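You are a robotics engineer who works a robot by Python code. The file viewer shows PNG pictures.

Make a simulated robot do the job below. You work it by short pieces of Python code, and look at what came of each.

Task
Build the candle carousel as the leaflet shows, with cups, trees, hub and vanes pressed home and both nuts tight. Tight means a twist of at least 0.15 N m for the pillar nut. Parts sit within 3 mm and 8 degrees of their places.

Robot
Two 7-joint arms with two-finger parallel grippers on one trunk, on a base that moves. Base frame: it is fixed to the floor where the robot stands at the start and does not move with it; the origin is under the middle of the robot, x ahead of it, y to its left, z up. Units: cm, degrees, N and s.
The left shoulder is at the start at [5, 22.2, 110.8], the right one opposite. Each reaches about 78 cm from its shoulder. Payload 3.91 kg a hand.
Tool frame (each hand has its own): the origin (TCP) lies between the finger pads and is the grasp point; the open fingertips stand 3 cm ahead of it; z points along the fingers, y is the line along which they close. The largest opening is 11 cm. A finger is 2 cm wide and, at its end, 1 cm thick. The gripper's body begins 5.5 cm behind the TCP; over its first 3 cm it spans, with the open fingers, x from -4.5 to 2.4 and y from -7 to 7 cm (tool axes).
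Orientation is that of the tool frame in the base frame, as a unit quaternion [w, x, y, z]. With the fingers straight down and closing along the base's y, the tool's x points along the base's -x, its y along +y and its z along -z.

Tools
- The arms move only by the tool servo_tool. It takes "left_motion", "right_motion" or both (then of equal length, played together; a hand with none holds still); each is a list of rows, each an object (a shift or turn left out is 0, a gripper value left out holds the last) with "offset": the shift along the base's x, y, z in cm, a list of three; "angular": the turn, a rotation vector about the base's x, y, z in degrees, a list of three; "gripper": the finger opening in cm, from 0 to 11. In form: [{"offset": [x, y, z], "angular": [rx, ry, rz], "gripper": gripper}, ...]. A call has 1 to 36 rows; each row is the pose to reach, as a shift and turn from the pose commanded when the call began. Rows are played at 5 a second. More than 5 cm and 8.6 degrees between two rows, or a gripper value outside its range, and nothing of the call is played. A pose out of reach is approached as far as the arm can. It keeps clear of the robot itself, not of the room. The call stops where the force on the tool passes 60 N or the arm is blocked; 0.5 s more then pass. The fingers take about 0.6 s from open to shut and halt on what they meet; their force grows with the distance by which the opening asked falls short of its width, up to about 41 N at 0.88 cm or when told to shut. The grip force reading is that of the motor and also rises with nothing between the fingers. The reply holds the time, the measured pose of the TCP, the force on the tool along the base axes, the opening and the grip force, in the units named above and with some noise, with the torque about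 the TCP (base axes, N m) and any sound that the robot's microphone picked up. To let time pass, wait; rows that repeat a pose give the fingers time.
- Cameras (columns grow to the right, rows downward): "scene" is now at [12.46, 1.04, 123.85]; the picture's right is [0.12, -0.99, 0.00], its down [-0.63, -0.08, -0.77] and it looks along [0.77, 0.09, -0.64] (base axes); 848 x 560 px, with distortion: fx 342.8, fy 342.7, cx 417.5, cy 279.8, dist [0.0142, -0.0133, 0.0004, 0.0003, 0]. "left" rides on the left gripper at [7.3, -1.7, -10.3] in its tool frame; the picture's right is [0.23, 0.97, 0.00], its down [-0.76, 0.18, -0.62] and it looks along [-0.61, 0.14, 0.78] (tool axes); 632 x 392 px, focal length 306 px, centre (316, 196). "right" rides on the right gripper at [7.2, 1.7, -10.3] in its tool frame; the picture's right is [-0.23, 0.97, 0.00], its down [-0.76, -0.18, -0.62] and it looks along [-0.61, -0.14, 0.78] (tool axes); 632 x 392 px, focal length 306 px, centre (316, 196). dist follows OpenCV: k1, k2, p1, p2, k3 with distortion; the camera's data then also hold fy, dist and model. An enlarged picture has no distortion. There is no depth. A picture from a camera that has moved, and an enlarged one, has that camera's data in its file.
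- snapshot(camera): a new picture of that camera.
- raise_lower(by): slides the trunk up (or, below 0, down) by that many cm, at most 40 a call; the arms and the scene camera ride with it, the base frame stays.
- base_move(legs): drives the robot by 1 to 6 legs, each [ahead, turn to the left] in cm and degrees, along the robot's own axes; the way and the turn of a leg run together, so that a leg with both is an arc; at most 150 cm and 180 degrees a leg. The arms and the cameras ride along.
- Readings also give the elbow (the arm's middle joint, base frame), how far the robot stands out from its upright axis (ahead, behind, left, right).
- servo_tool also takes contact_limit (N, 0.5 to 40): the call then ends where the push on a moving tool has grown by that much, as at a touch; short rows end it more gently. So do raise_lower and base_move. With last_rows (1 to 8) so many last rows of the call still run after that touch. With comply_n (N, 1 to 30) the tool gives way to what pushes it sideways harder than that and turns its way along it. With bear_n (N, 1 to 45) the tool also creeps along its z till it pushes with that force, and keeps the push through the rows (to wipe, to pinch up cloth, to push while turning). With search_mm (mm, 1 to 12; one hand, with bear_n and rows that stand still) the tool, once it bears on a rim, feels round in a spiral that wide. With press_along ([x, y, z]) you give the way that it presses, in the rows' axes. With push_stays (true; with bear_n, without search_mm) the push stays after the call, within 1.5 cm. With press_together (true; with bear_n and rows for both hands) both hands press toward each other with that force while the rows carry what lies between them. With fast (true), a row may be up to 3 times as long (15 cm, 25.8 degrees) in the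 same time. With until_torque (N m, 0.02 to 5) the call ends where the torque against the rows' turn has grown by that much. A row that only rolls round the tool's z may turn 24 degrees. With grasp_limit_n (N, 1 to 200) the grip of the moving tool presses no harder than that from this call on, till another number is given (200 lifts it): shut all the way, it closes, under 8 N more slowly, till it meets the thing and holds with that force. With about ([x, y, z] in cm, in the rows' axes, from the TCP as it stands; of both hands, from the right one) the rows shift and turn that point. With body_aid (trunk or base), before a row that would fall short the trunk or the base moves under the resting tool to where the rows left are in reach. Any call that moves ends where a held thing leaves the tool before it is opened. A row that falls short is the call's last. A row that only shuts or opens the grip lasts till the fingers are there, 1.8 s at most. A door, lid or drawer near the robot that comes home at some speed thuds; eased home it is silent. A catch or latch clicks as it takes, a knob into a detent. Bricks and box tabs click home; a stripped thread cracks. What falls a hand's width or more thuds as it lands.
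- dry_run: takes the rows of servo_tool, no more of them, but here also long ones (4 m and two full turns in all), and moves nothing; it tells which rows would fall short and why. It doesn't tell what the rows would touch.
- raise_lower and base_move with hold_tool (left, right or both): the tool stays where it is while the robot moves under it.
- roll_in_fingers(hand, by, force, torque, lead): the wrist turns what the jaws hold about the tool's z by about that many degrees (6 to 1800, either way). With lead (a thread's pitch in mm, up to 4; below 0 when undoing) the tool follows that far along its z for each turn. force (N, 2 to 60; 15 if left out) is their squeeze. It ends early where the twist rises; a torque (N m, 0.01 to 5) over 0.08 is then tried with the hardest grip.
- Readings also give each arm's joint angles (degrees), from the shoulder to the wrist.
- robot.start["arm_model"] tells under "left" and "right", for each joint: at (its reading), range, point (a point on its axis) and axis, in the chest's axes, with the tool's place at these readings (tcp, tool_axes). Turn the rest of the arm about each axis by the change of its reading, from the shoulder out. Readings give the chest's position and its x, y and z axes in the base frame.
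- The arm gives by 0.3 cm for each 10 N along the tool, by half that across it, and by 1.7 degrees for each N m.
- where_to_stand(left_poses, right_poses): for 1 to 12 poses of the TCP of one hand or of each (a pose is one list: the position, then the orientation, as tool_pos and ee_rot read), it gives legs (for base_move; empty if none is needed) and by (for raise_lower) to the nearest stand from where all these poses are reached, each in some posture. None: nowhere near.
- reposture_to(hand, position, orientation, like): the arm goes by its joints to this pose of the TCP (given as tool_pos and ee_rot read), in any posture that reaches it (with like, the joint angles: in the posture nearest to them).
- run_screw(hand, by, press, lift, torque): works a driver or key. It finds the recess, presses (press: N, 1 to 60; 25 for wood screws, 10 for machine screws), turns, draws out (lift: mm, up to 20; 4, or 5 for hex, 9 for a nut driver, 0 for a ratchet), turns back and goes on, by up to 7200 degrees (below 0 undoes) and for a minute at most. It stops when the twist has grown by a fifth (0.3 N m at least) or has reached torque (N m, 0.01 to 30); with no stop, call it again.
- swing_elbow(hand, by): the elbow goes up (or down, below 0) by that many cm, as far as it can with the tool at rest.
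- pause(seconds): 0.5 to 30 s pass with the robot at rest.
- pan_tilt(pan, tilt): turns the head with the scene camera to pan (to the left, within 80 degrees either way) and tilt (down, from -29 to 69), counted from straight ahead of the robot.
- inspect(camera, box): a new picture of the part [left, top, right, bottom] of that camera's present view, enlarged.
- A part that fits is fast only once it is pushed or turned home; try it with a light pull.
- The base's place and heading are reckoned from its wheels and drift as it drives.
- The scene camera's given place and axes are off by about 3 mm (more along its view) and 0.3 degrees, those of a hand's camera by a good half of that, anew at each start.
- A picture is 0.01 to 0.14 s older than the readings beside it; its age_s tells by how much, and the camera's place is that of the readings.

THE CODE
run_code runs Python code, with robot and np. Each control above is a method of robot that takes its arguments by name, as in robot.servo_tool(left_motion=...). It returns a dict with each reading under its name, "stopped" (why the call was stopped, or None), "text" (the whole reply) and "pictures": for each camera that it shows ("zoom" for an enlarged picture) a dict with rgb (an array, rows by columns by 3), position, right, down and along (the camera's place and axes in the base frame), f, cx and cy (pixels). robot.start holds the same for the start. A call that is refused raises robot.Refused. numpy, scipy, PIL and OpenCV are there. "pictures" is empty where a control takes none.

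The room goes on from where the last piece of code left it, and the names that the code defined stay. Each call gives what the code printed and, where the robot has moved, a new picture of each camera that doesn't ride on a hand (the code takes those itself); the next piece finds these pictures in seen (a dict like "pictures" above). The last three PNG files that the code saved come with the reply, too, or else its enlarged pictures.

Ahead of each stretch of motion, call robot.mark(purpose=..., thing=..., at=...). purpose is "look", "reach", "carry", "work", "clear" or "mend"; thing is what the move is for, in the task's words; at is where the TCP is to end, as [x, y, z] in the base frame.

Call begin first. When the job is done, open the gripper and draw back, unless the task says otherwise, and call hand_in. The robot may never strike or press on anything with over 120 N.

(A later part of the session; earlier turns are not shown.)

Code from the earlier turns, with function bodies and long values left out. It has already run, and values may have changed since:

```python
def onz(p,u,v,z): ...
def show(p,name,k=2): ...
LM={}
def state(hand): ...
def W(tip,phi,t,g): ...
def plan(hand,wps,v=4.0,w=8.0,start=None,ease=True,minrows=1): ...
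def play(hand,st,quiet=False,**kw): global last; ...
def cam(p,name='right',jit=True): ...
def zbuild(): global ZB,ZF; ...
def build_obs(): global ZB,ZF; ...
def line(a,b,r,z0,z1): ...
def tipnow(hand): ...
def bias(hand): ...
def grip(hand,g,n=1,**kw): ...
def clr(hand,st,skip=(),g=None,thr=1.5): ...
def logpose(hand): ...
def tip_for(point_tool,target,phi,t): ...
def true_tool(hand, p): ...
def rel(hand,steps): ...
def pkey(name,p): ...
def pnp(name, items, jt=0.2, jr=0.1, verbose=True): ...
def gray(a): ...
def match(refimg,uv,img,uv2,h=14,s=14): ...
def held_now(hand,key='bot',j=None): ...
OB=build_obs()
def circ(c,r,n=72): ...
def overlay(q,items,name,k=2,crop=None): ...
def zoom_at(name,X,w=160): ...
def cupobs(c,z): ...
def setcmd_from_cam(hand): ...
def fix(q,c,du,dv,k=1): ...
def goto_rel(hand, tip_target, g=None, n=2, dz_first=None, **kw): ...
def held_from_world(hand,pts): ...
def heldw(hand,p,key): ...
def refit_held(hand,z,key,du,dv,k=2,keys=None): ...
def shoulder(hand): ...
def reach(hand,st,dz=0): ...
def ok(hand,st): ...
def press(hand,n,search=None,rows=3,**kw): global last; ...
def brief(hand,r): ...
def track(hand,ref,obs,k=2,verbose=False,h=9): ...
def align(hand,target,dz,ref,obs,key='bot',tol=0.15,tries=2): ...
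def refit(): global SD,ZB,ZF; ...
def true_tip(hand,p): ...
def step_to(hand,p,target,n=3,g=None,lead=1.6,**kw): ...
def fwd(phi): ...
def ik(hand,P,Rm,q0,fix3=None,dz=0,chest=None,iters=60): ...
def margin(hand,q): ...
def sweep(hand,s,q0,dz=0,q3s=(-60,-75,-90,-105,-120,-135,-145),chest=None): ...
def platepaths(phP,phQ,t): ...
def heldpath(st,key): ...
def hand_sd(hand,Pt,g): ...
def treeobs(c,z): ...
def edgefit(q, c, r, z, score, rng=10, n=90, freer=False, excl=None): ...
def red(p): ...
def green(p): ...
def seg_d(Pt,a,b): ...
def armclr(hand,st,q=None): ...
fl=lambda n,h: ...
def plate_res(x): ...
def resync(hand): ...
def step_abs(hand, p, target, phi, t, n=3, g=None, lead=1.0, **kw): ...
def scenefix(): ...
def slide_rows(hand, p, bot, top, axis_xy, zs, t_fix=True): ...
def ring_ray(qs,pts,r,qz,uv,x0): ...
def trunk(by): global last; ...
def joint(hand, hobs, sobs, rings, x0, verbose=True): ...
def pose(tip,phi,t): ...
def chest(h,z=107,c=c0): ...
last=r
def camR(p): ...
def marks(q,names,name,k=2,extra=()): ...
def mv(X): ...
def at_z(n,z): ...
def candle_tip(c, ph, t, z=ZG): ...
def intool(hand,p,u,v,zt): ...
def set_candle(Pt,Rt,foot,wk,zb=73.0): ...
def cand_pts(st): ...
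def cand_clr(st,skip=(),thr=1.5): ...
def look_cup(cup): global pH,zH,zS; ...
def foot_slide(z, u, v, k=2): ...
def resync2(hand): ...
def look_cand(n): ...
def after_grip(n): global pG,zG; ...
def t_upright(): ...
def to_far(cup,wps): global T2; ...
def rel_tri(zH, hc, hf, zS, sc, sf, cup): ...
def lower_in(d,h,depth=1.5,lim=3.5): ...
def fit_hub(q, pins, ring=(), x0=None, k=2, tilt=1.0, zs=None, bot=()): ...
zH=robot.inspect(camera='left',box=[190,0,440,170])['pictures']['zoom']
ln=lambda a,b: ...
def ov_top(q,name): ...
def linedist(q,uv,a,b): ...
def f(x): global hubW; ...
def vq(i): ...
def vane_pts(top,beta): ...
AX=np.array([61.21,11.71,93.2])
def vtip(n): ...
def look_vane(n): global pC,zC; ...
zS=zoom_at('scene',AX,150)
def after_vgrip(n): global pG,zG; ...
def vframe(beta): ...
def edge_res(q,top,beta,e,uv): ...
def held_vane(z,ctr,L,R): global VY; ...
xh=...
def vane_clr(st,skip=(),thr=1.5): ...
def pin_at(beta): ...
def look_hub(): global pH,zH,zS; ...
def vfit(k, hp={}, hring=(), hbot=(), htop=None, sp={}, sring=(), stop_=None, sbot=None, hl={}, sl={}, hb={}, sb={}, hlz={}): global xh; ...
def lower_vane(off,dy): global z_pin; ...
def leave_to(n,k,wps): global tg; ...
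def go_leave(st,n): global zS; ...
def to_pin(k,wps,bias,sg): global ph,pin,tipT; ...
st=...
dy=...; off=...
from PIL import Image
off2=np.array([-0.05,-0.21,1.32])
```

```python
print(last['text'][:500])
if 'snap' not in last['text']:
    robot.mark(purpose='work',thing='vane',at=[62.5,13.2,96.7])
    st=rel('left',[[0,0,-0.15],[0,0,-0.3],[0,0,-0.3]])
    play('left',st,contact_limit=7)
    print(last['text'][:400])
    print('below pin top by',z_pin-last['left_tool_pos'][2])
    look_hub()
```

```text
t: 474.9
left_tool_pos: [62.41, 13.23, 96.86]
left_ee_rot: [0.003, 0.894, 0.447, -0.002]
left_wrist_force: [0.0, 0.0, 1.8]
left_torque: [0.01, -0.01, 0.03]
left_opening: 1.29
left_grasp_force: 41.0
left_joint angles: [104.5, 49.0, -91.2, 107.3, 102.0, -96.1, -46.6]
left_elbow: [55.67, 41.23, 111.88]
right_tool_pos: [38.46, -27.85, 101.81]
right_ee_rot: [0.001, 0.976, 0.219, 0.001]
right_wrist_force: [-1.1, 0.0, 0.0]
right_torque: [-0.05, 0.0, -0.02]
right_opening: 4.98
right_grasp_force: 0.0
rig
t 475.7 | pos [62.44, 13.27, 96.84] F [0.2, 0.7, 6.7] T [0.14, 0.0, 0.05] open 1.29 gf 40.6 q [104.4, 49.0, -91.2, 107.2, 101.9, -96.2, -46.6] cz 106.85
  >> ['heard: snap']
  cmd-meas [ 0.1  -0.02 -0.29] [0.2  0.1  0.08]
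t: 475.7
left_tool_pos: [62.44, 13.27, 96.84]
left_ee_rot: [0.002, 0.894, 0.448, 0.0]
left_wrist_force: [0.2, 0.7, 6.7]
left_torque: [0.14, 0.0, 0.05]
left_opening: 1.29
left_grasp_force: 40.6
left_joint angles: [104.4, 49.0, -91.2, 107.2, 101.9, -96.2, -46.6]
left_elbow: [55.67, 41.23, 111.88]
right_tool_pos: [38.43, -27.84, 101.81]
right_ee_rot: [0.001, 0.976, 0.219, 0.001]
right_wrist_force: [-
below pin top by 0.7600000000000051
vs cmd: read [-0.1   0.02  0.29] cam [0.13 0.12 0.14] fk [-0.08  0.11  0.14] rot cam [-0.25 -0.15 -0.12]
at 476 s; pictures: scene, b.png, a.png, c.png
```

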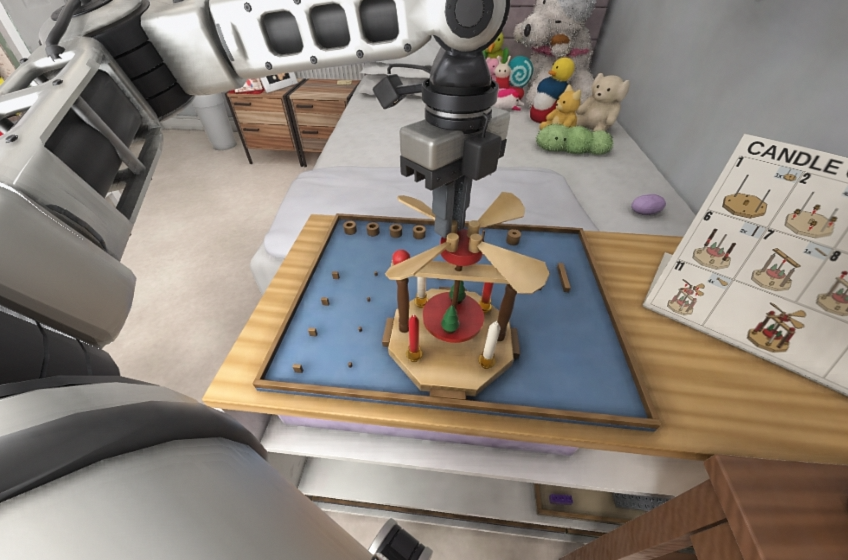

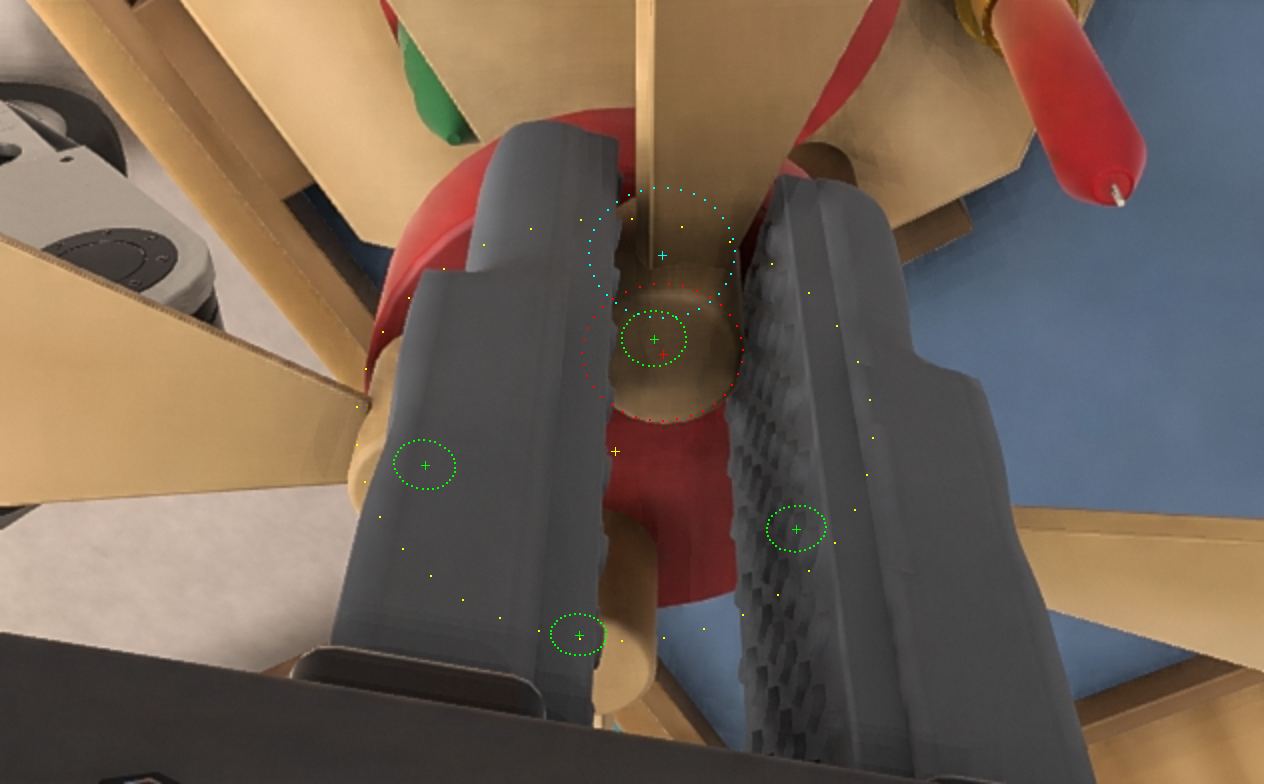

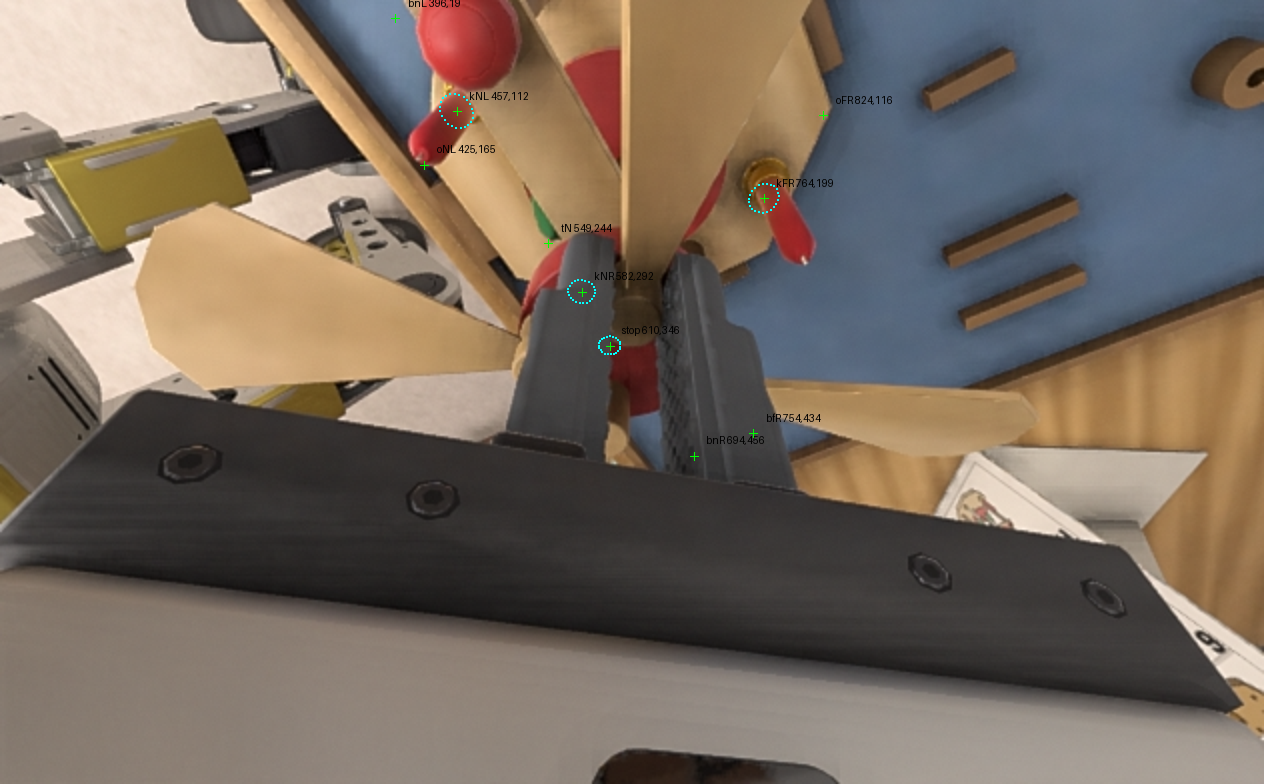

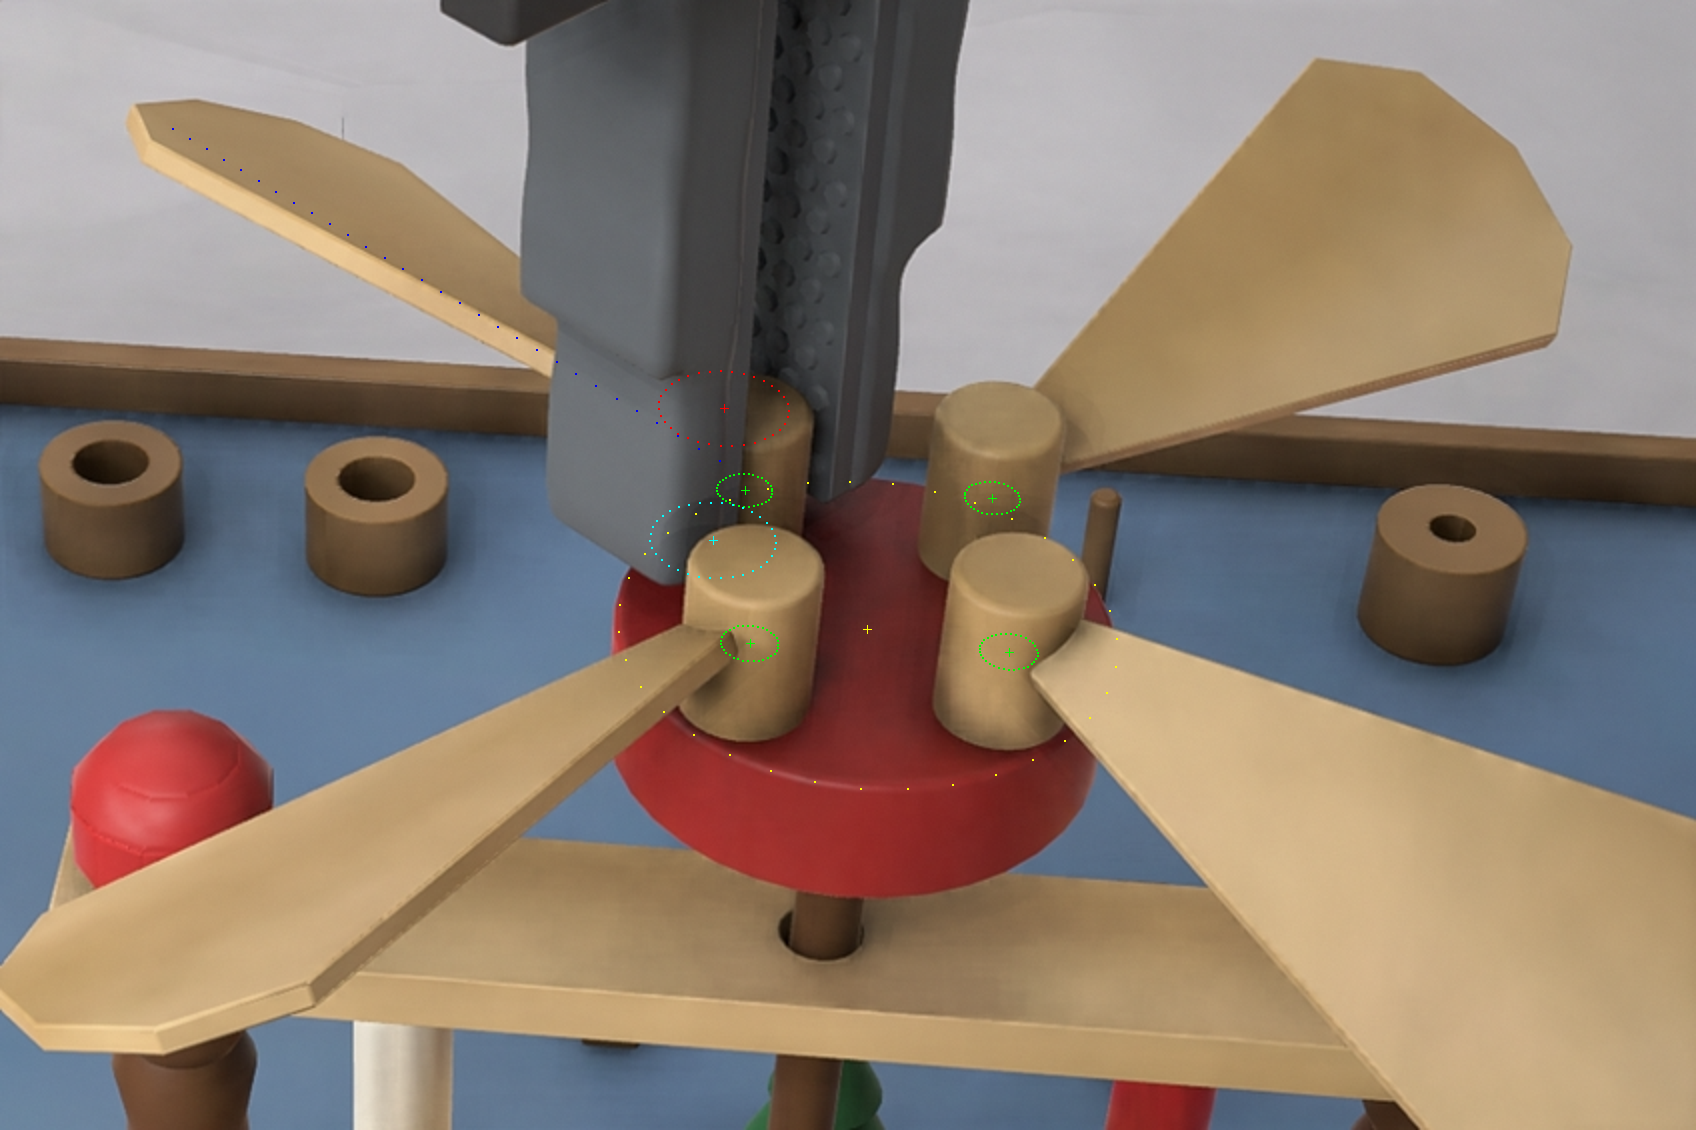

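```python
b=xh[3]+90;OB['m1']=vane_pts(pin_at(b)+[0,0,0.95],b)
s0=state('left')
r1=s0.copy();r1[2]+=0.27
r2=r1.copy();r2[5]=2.1
r3=r2.copy();r3[2]+=1.0
r4=r2.copy();r4[2]+=3.2
away=plan('left',[W([61.0,18.5,99.5],-122,0,3.5),W([56.5,32.0,100.5],-98,0,5.0)],start=r4,ease=True)
st=np.vstack([r1,r2,r3,r4,away])
print(np.round(st,1));print(clr('left',st[3:],g=2.1),reach('left',st).min());armclr('left',st);print(ok('left',st))
```

```text
[[  62.5   13.3   93.8 -131.5    0.     0. ]
 [  62.5   13.3   93.8 -131.5    0.     2.1]
 [  62.5   13.3   94.8 -131.5    0.     2.1]
 [  62.5   13.3   97.  -131.5    0.     2.1]
 [  62.1   14.9   98.  -128.4    0.     2.6]
 [  61.2   17.9   99.4 -123.1    0.     3.4]
 [  60.2   21.1   99.8 -117.3    0.     3.9]
 [  59.1   24.3  100.2 -111.6    0.     4.4]
 [  58.1   27.5  100.4 -105.9    0.     4.8]
 [  57.    30.7  100.5 -100.2    0.     5. ]
 [  56.5   32.   100.5  -98.     0.     5. ]]
{} 31.8
arm clear 17.8 end q [ 119.   83.  -86.  122.  112. -115.  -28.] elbow [ 44.  55. 110.]
None
at 476 s; pictures: scene
```

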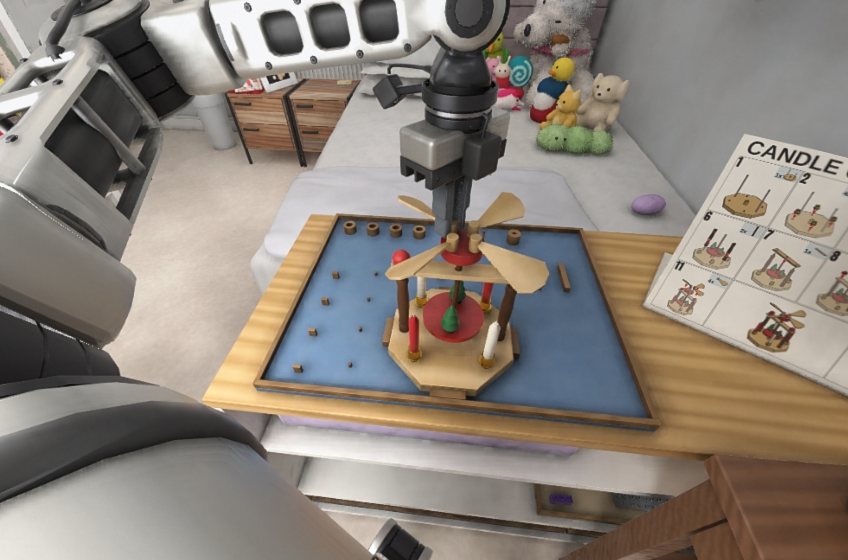

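```python
robot.mark(purpose='clear',thing='vane',at=[56.5,32.0,103.5])
play('left',st[:2])
if not last['stopped'] and last['left_opening']>1.8:
    play('left',st[2:])
print([l for l in last['text'].split('\n') if 'heard' in l])
zF=zoom_at('scene',np.array([61.3,11.5,85]),300);show(zF,'a.png')
pF=robot.snapshot(camera='left')['pictures']['left'];show(pF,'b.png')
zL=robot.inspect(camera='scene',box=[630,120,848,400])['pictures']['zoom'];show(zL,'c.png')
```

```text
t 476.4 | pos [62.61, 13.35, 96.76] F [0.0, 0.0, -1.7] T [-0.03, 0.0, 0.02] open 2.08 gf 0.0 q [104.3, 49.0, -91.2, 107.1, 102.0, -96.2, -46.7] cz 106.83
  cmd-meas [-0.07 -0.1   0.06] [ 0.1  -0.2   0.08]
t 479.0 | pos [56.32, 31.93, 103.36] F [0.0, 0.2, 0.2] T [0.04, -0.02, -0.04] open 4.95 gf 0.0 q [115.2, 84.2, -83.0, 123.0, 111.1, -114.7, -28.1] cz 107.23
  cmd-meas [0.18 0.07 0.14] [ 0.16 -0.17 -0.12]
[]
at 479 s; pictures: scene, a.png, b.png, c.png
```

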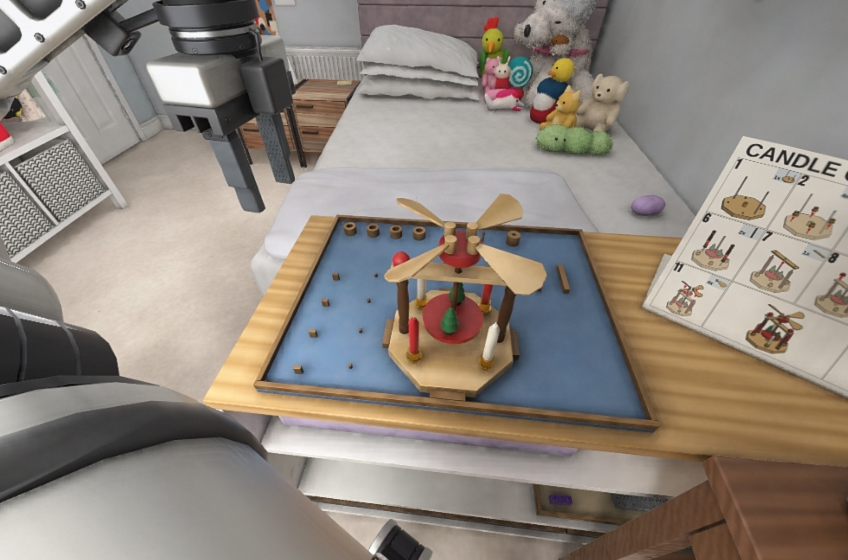

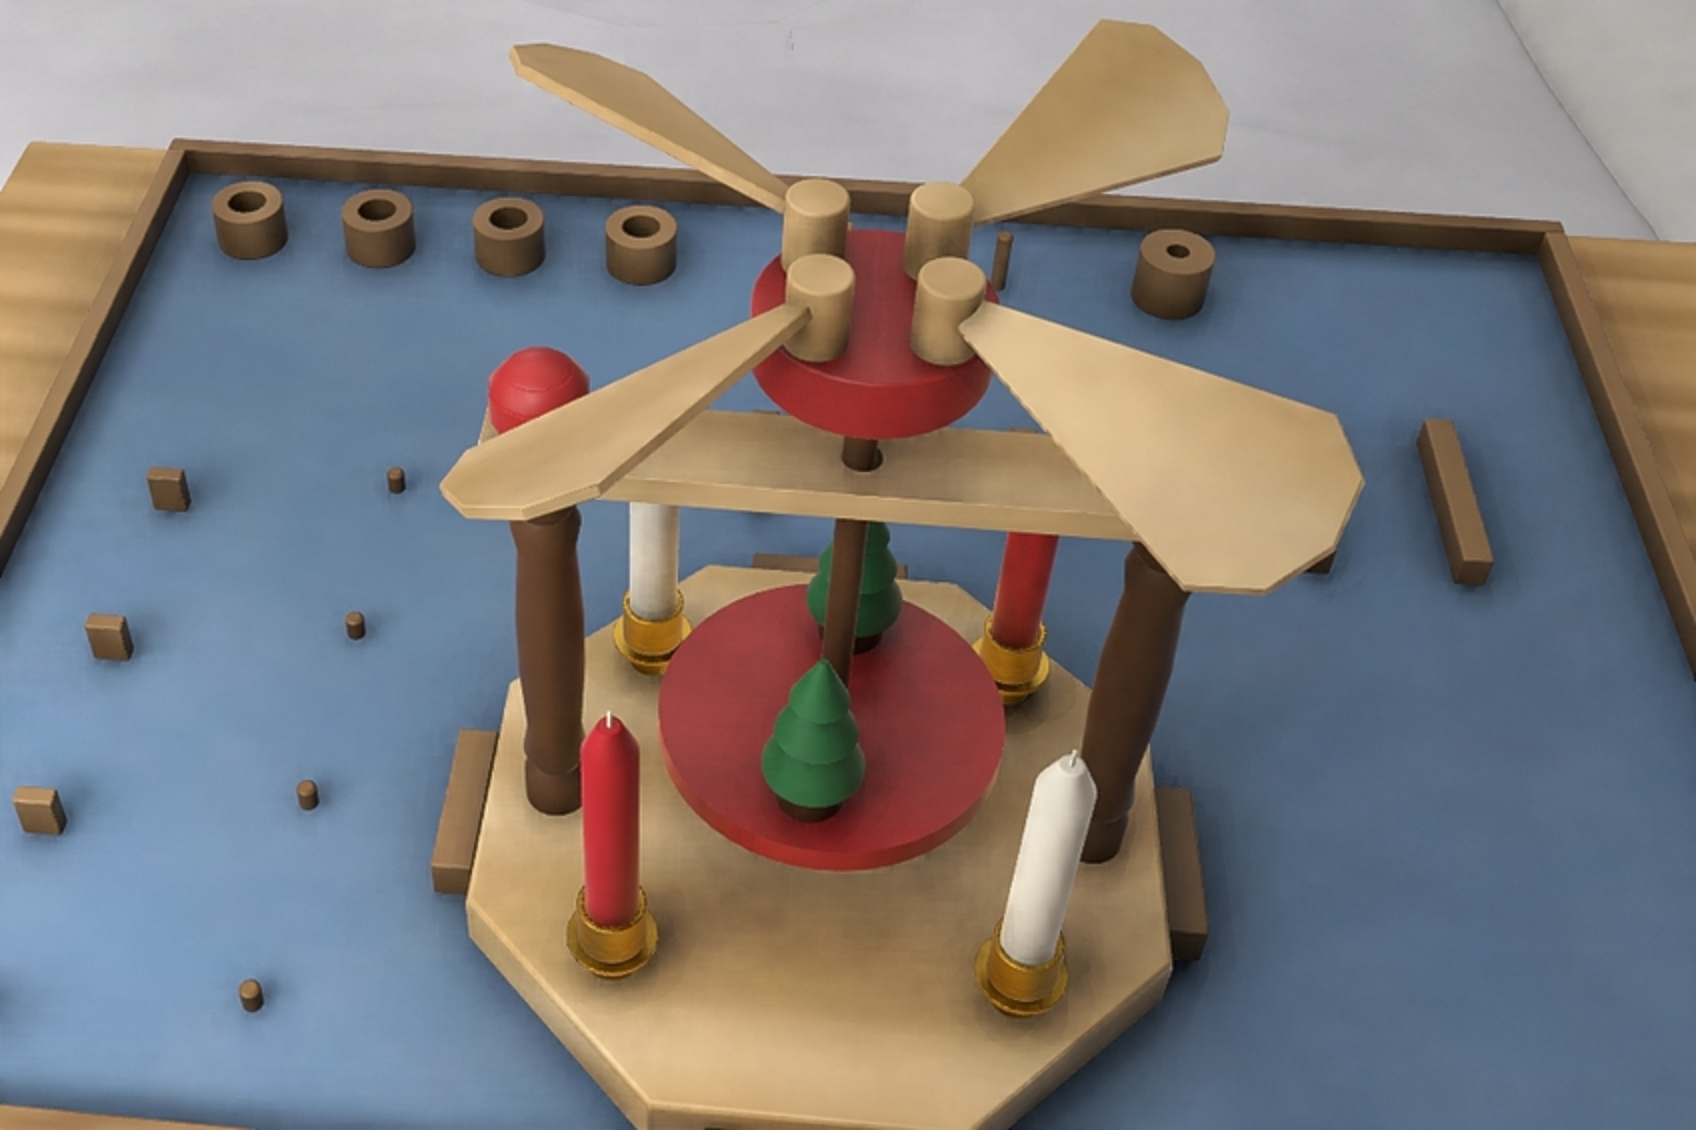

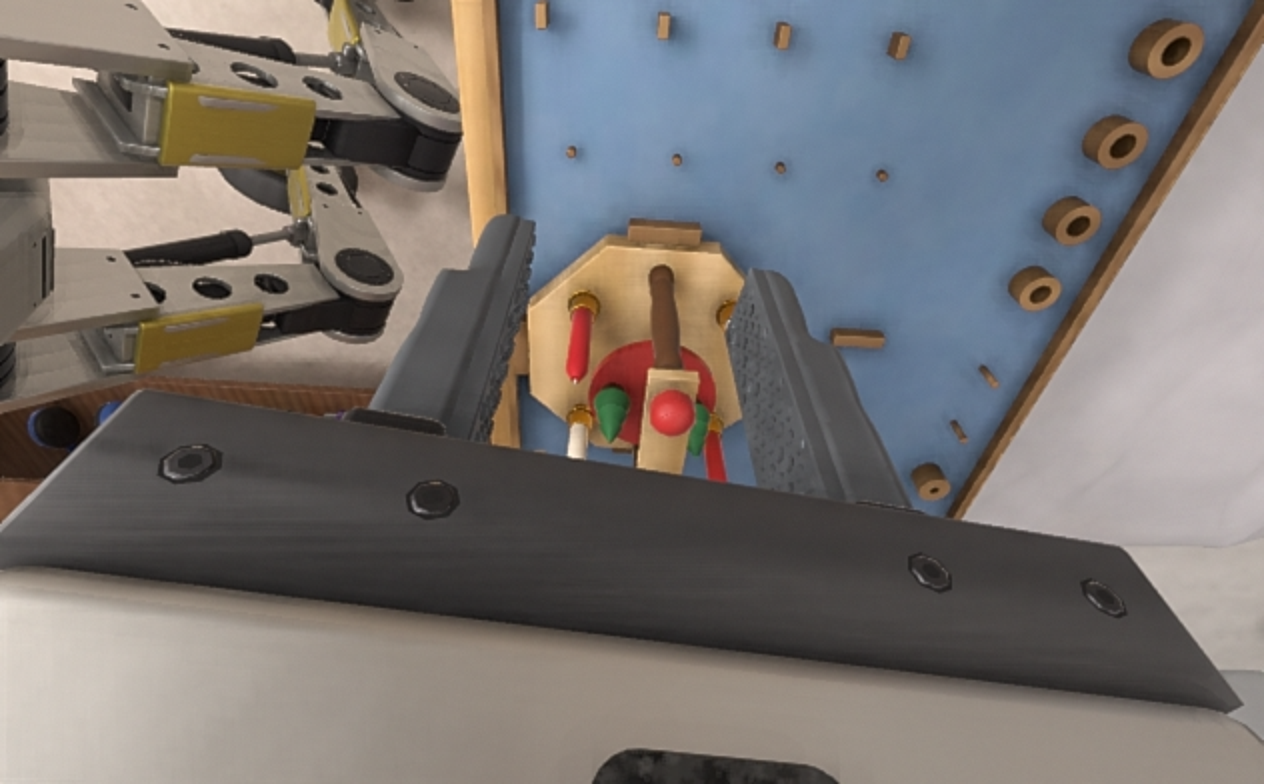

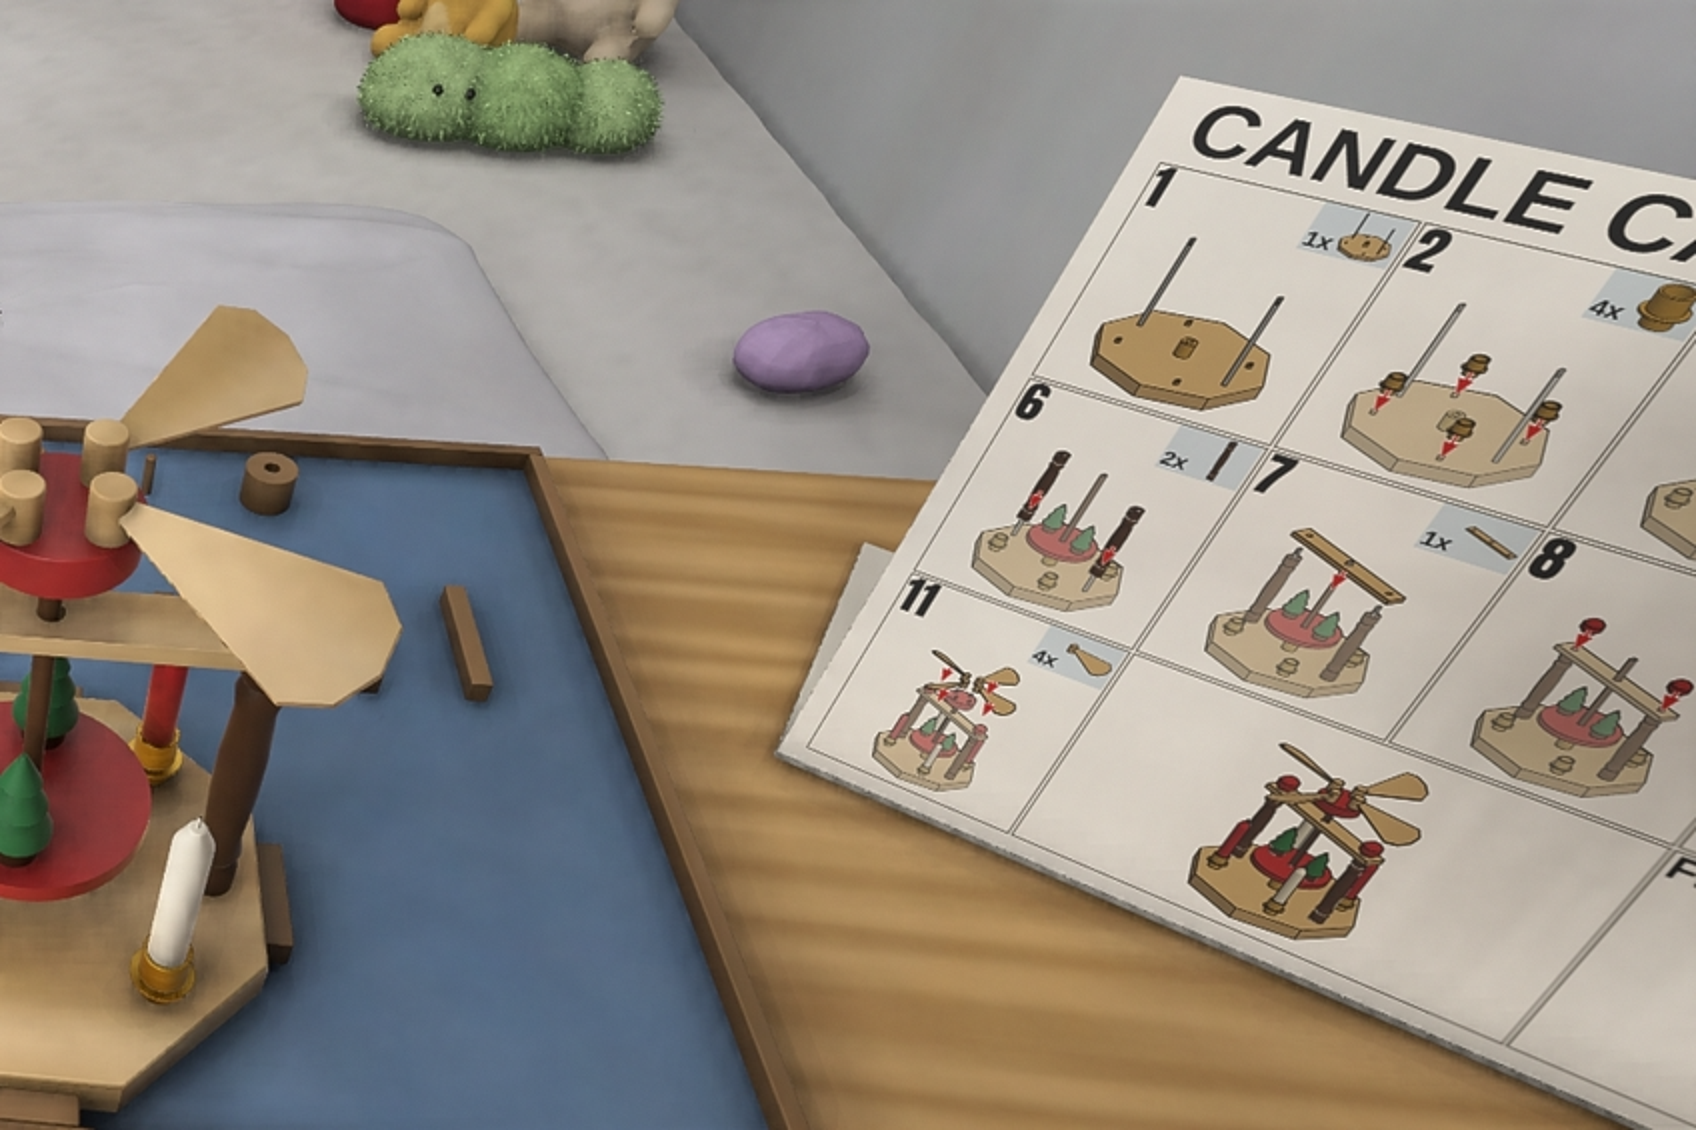

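```python
q=cam(zF,'scene')
tops={0:(941,200),1:(818,198),2:(821,274),3:(952,277)}
tips={0:(1200,63),1:(518,45),2:(468,508),3:(1333,552)}
Tp={k:onz(q,u/2,v/2,94.92) for k,(u,v) in tops.items()}
c=np.mean(list(Tp.values()),0);print('hub centre',c,'axis',AX)
for k in range(4):
    t=onz(q,tips[k][0]/2,tips[k][1]/2,94.35);d=t-Tp[k];r=Tp[k]-c
    print(k,'pin r',round(np.hypot(*r[:2]),2),'pin angle',round(np.degrees(np.arctan2(r[1],r[0])),1),'blade',round(np.degrees(np.arctan2(d[1],d[0])),1),'len',round(np.hypot(*d[:2]),2))
its=[]
for n in ['kNL','kNR','kFL','kFR']:
    its.append((ln(LM[n]-[0,0,1],LM[n]+[0,0,6.5])[::2],0,'cyan'))
overlay(q,its,'a.png')
zR=robot.snapshot(camera='right')['pictures']['right'];show(zR,'b.png')
zL=robot.inspect(camera='scene',box=[730,285,830,365])['pictures']['zoom'];show(zL,'c.png')
```

```text
hub centre [61.41 11.69 94.92] axis [61.21 11.71 93.2 ]
0 pin r 1.9 pin angle -34.8 blade -35.9 len 9.57
1 pin r 1.89 pin angle 54.2 blade 55.0 len 9.96
2 pin r 1.91 pin angle 144.5 blade 144.0 len 9.4
3 pin r 1.91 pin angle -125.6 blade -128.8 len 9.58
at 479 s; pictures: a.png, b.png, c.png
```

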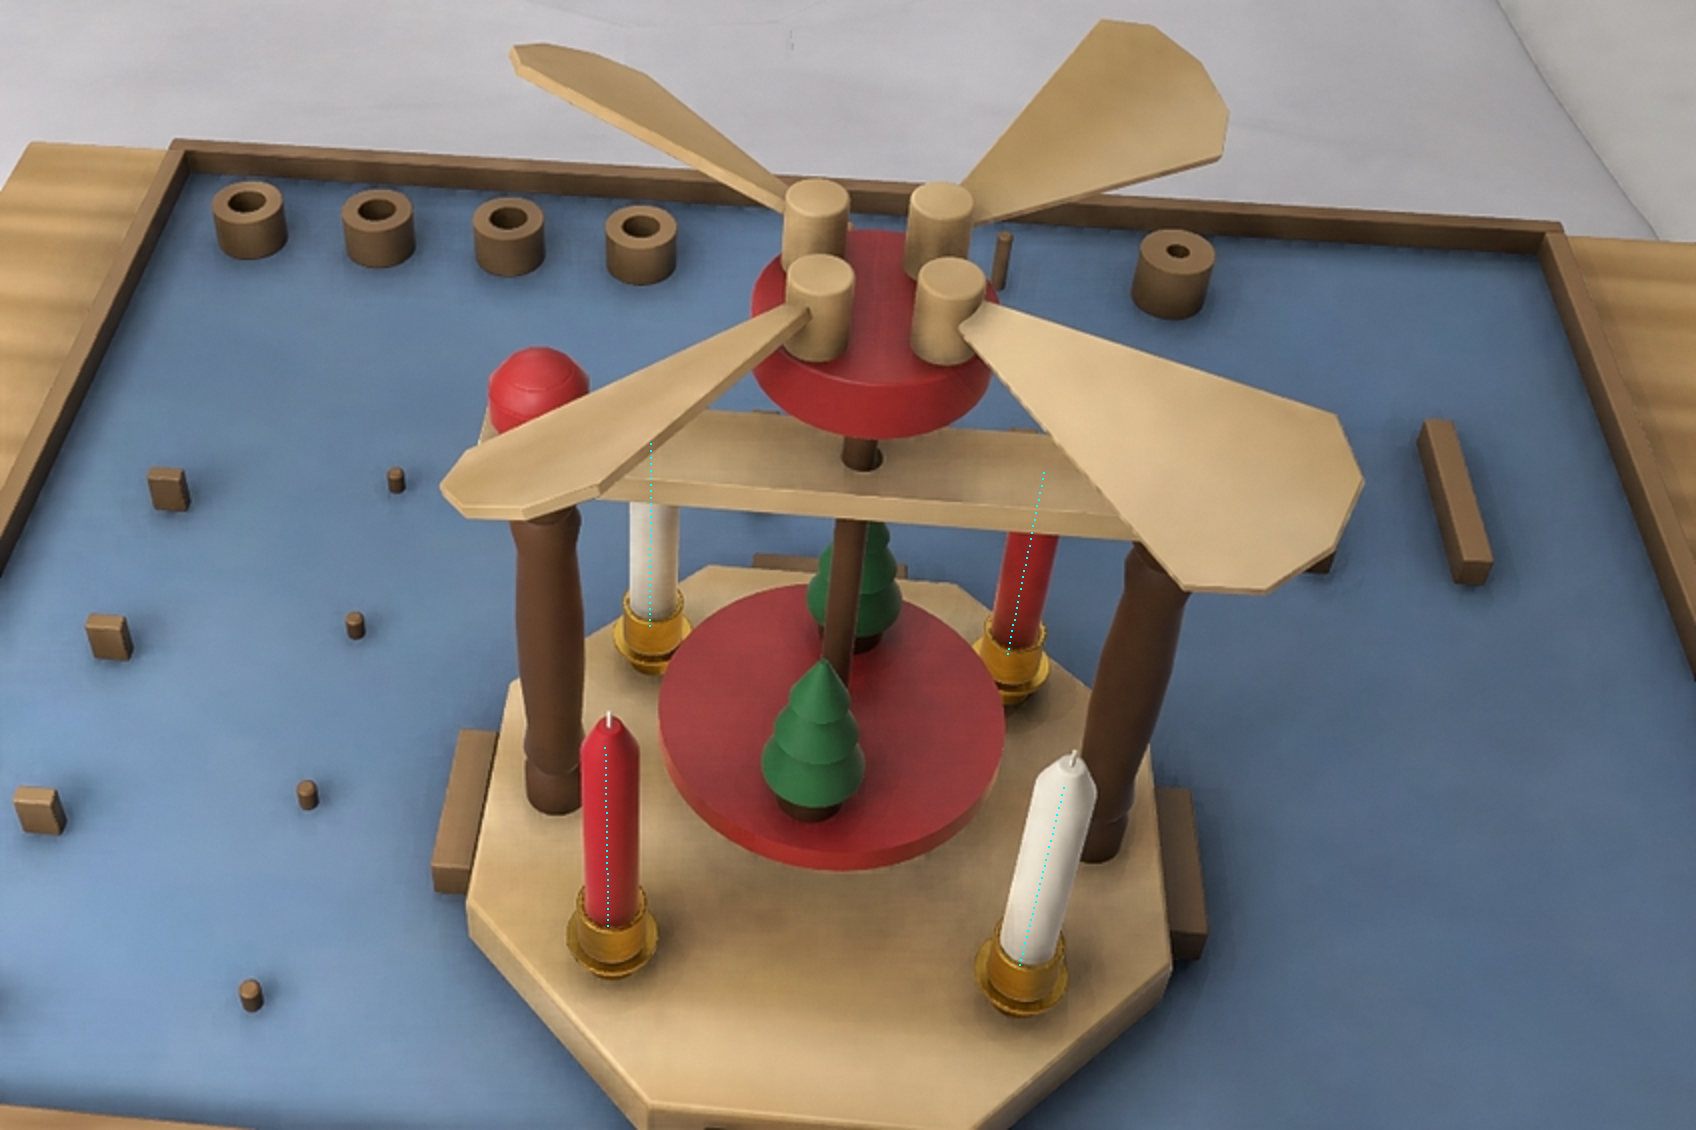

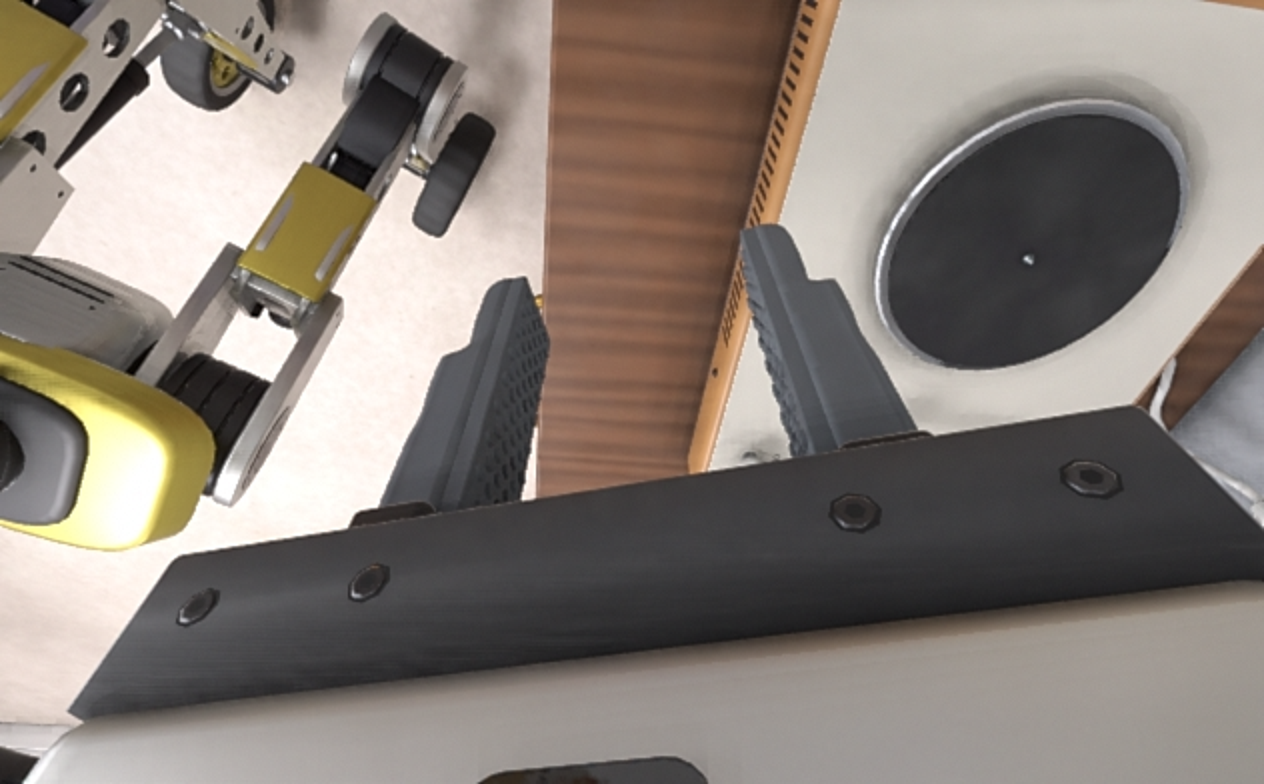

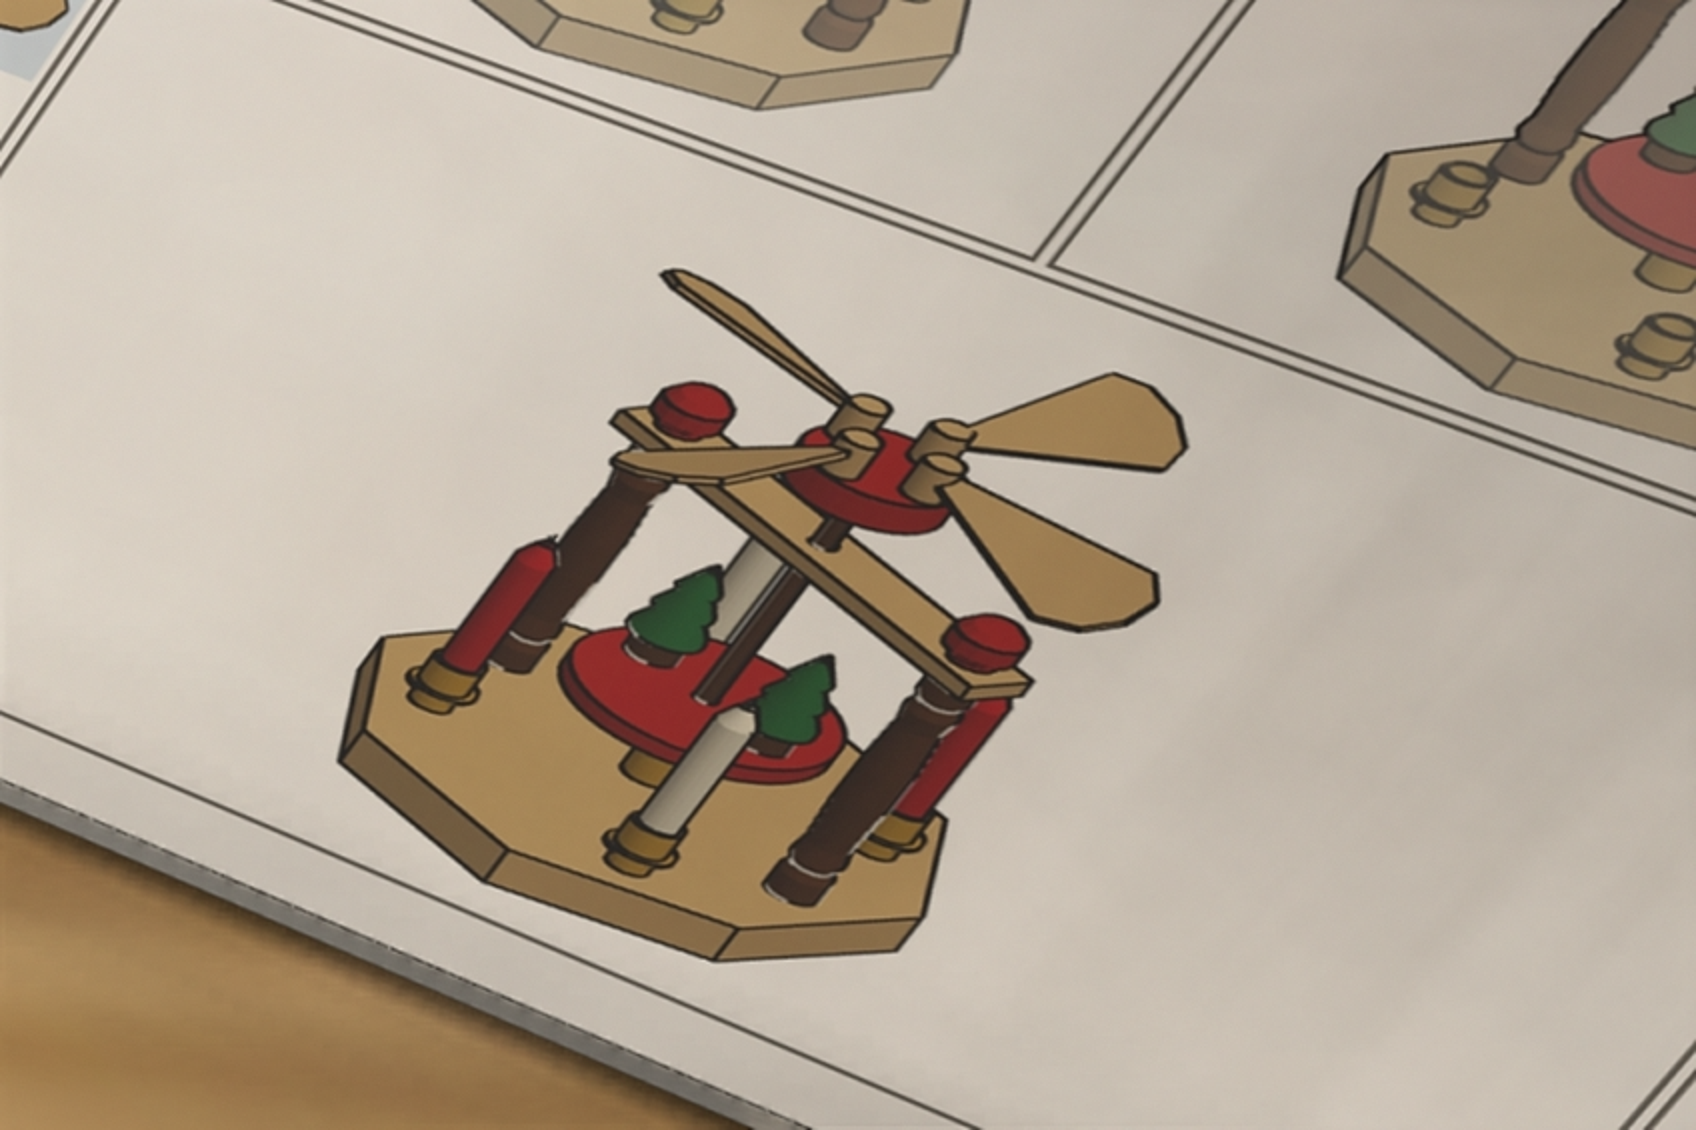

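Request:
hand_in()

```text
Handed in.
```

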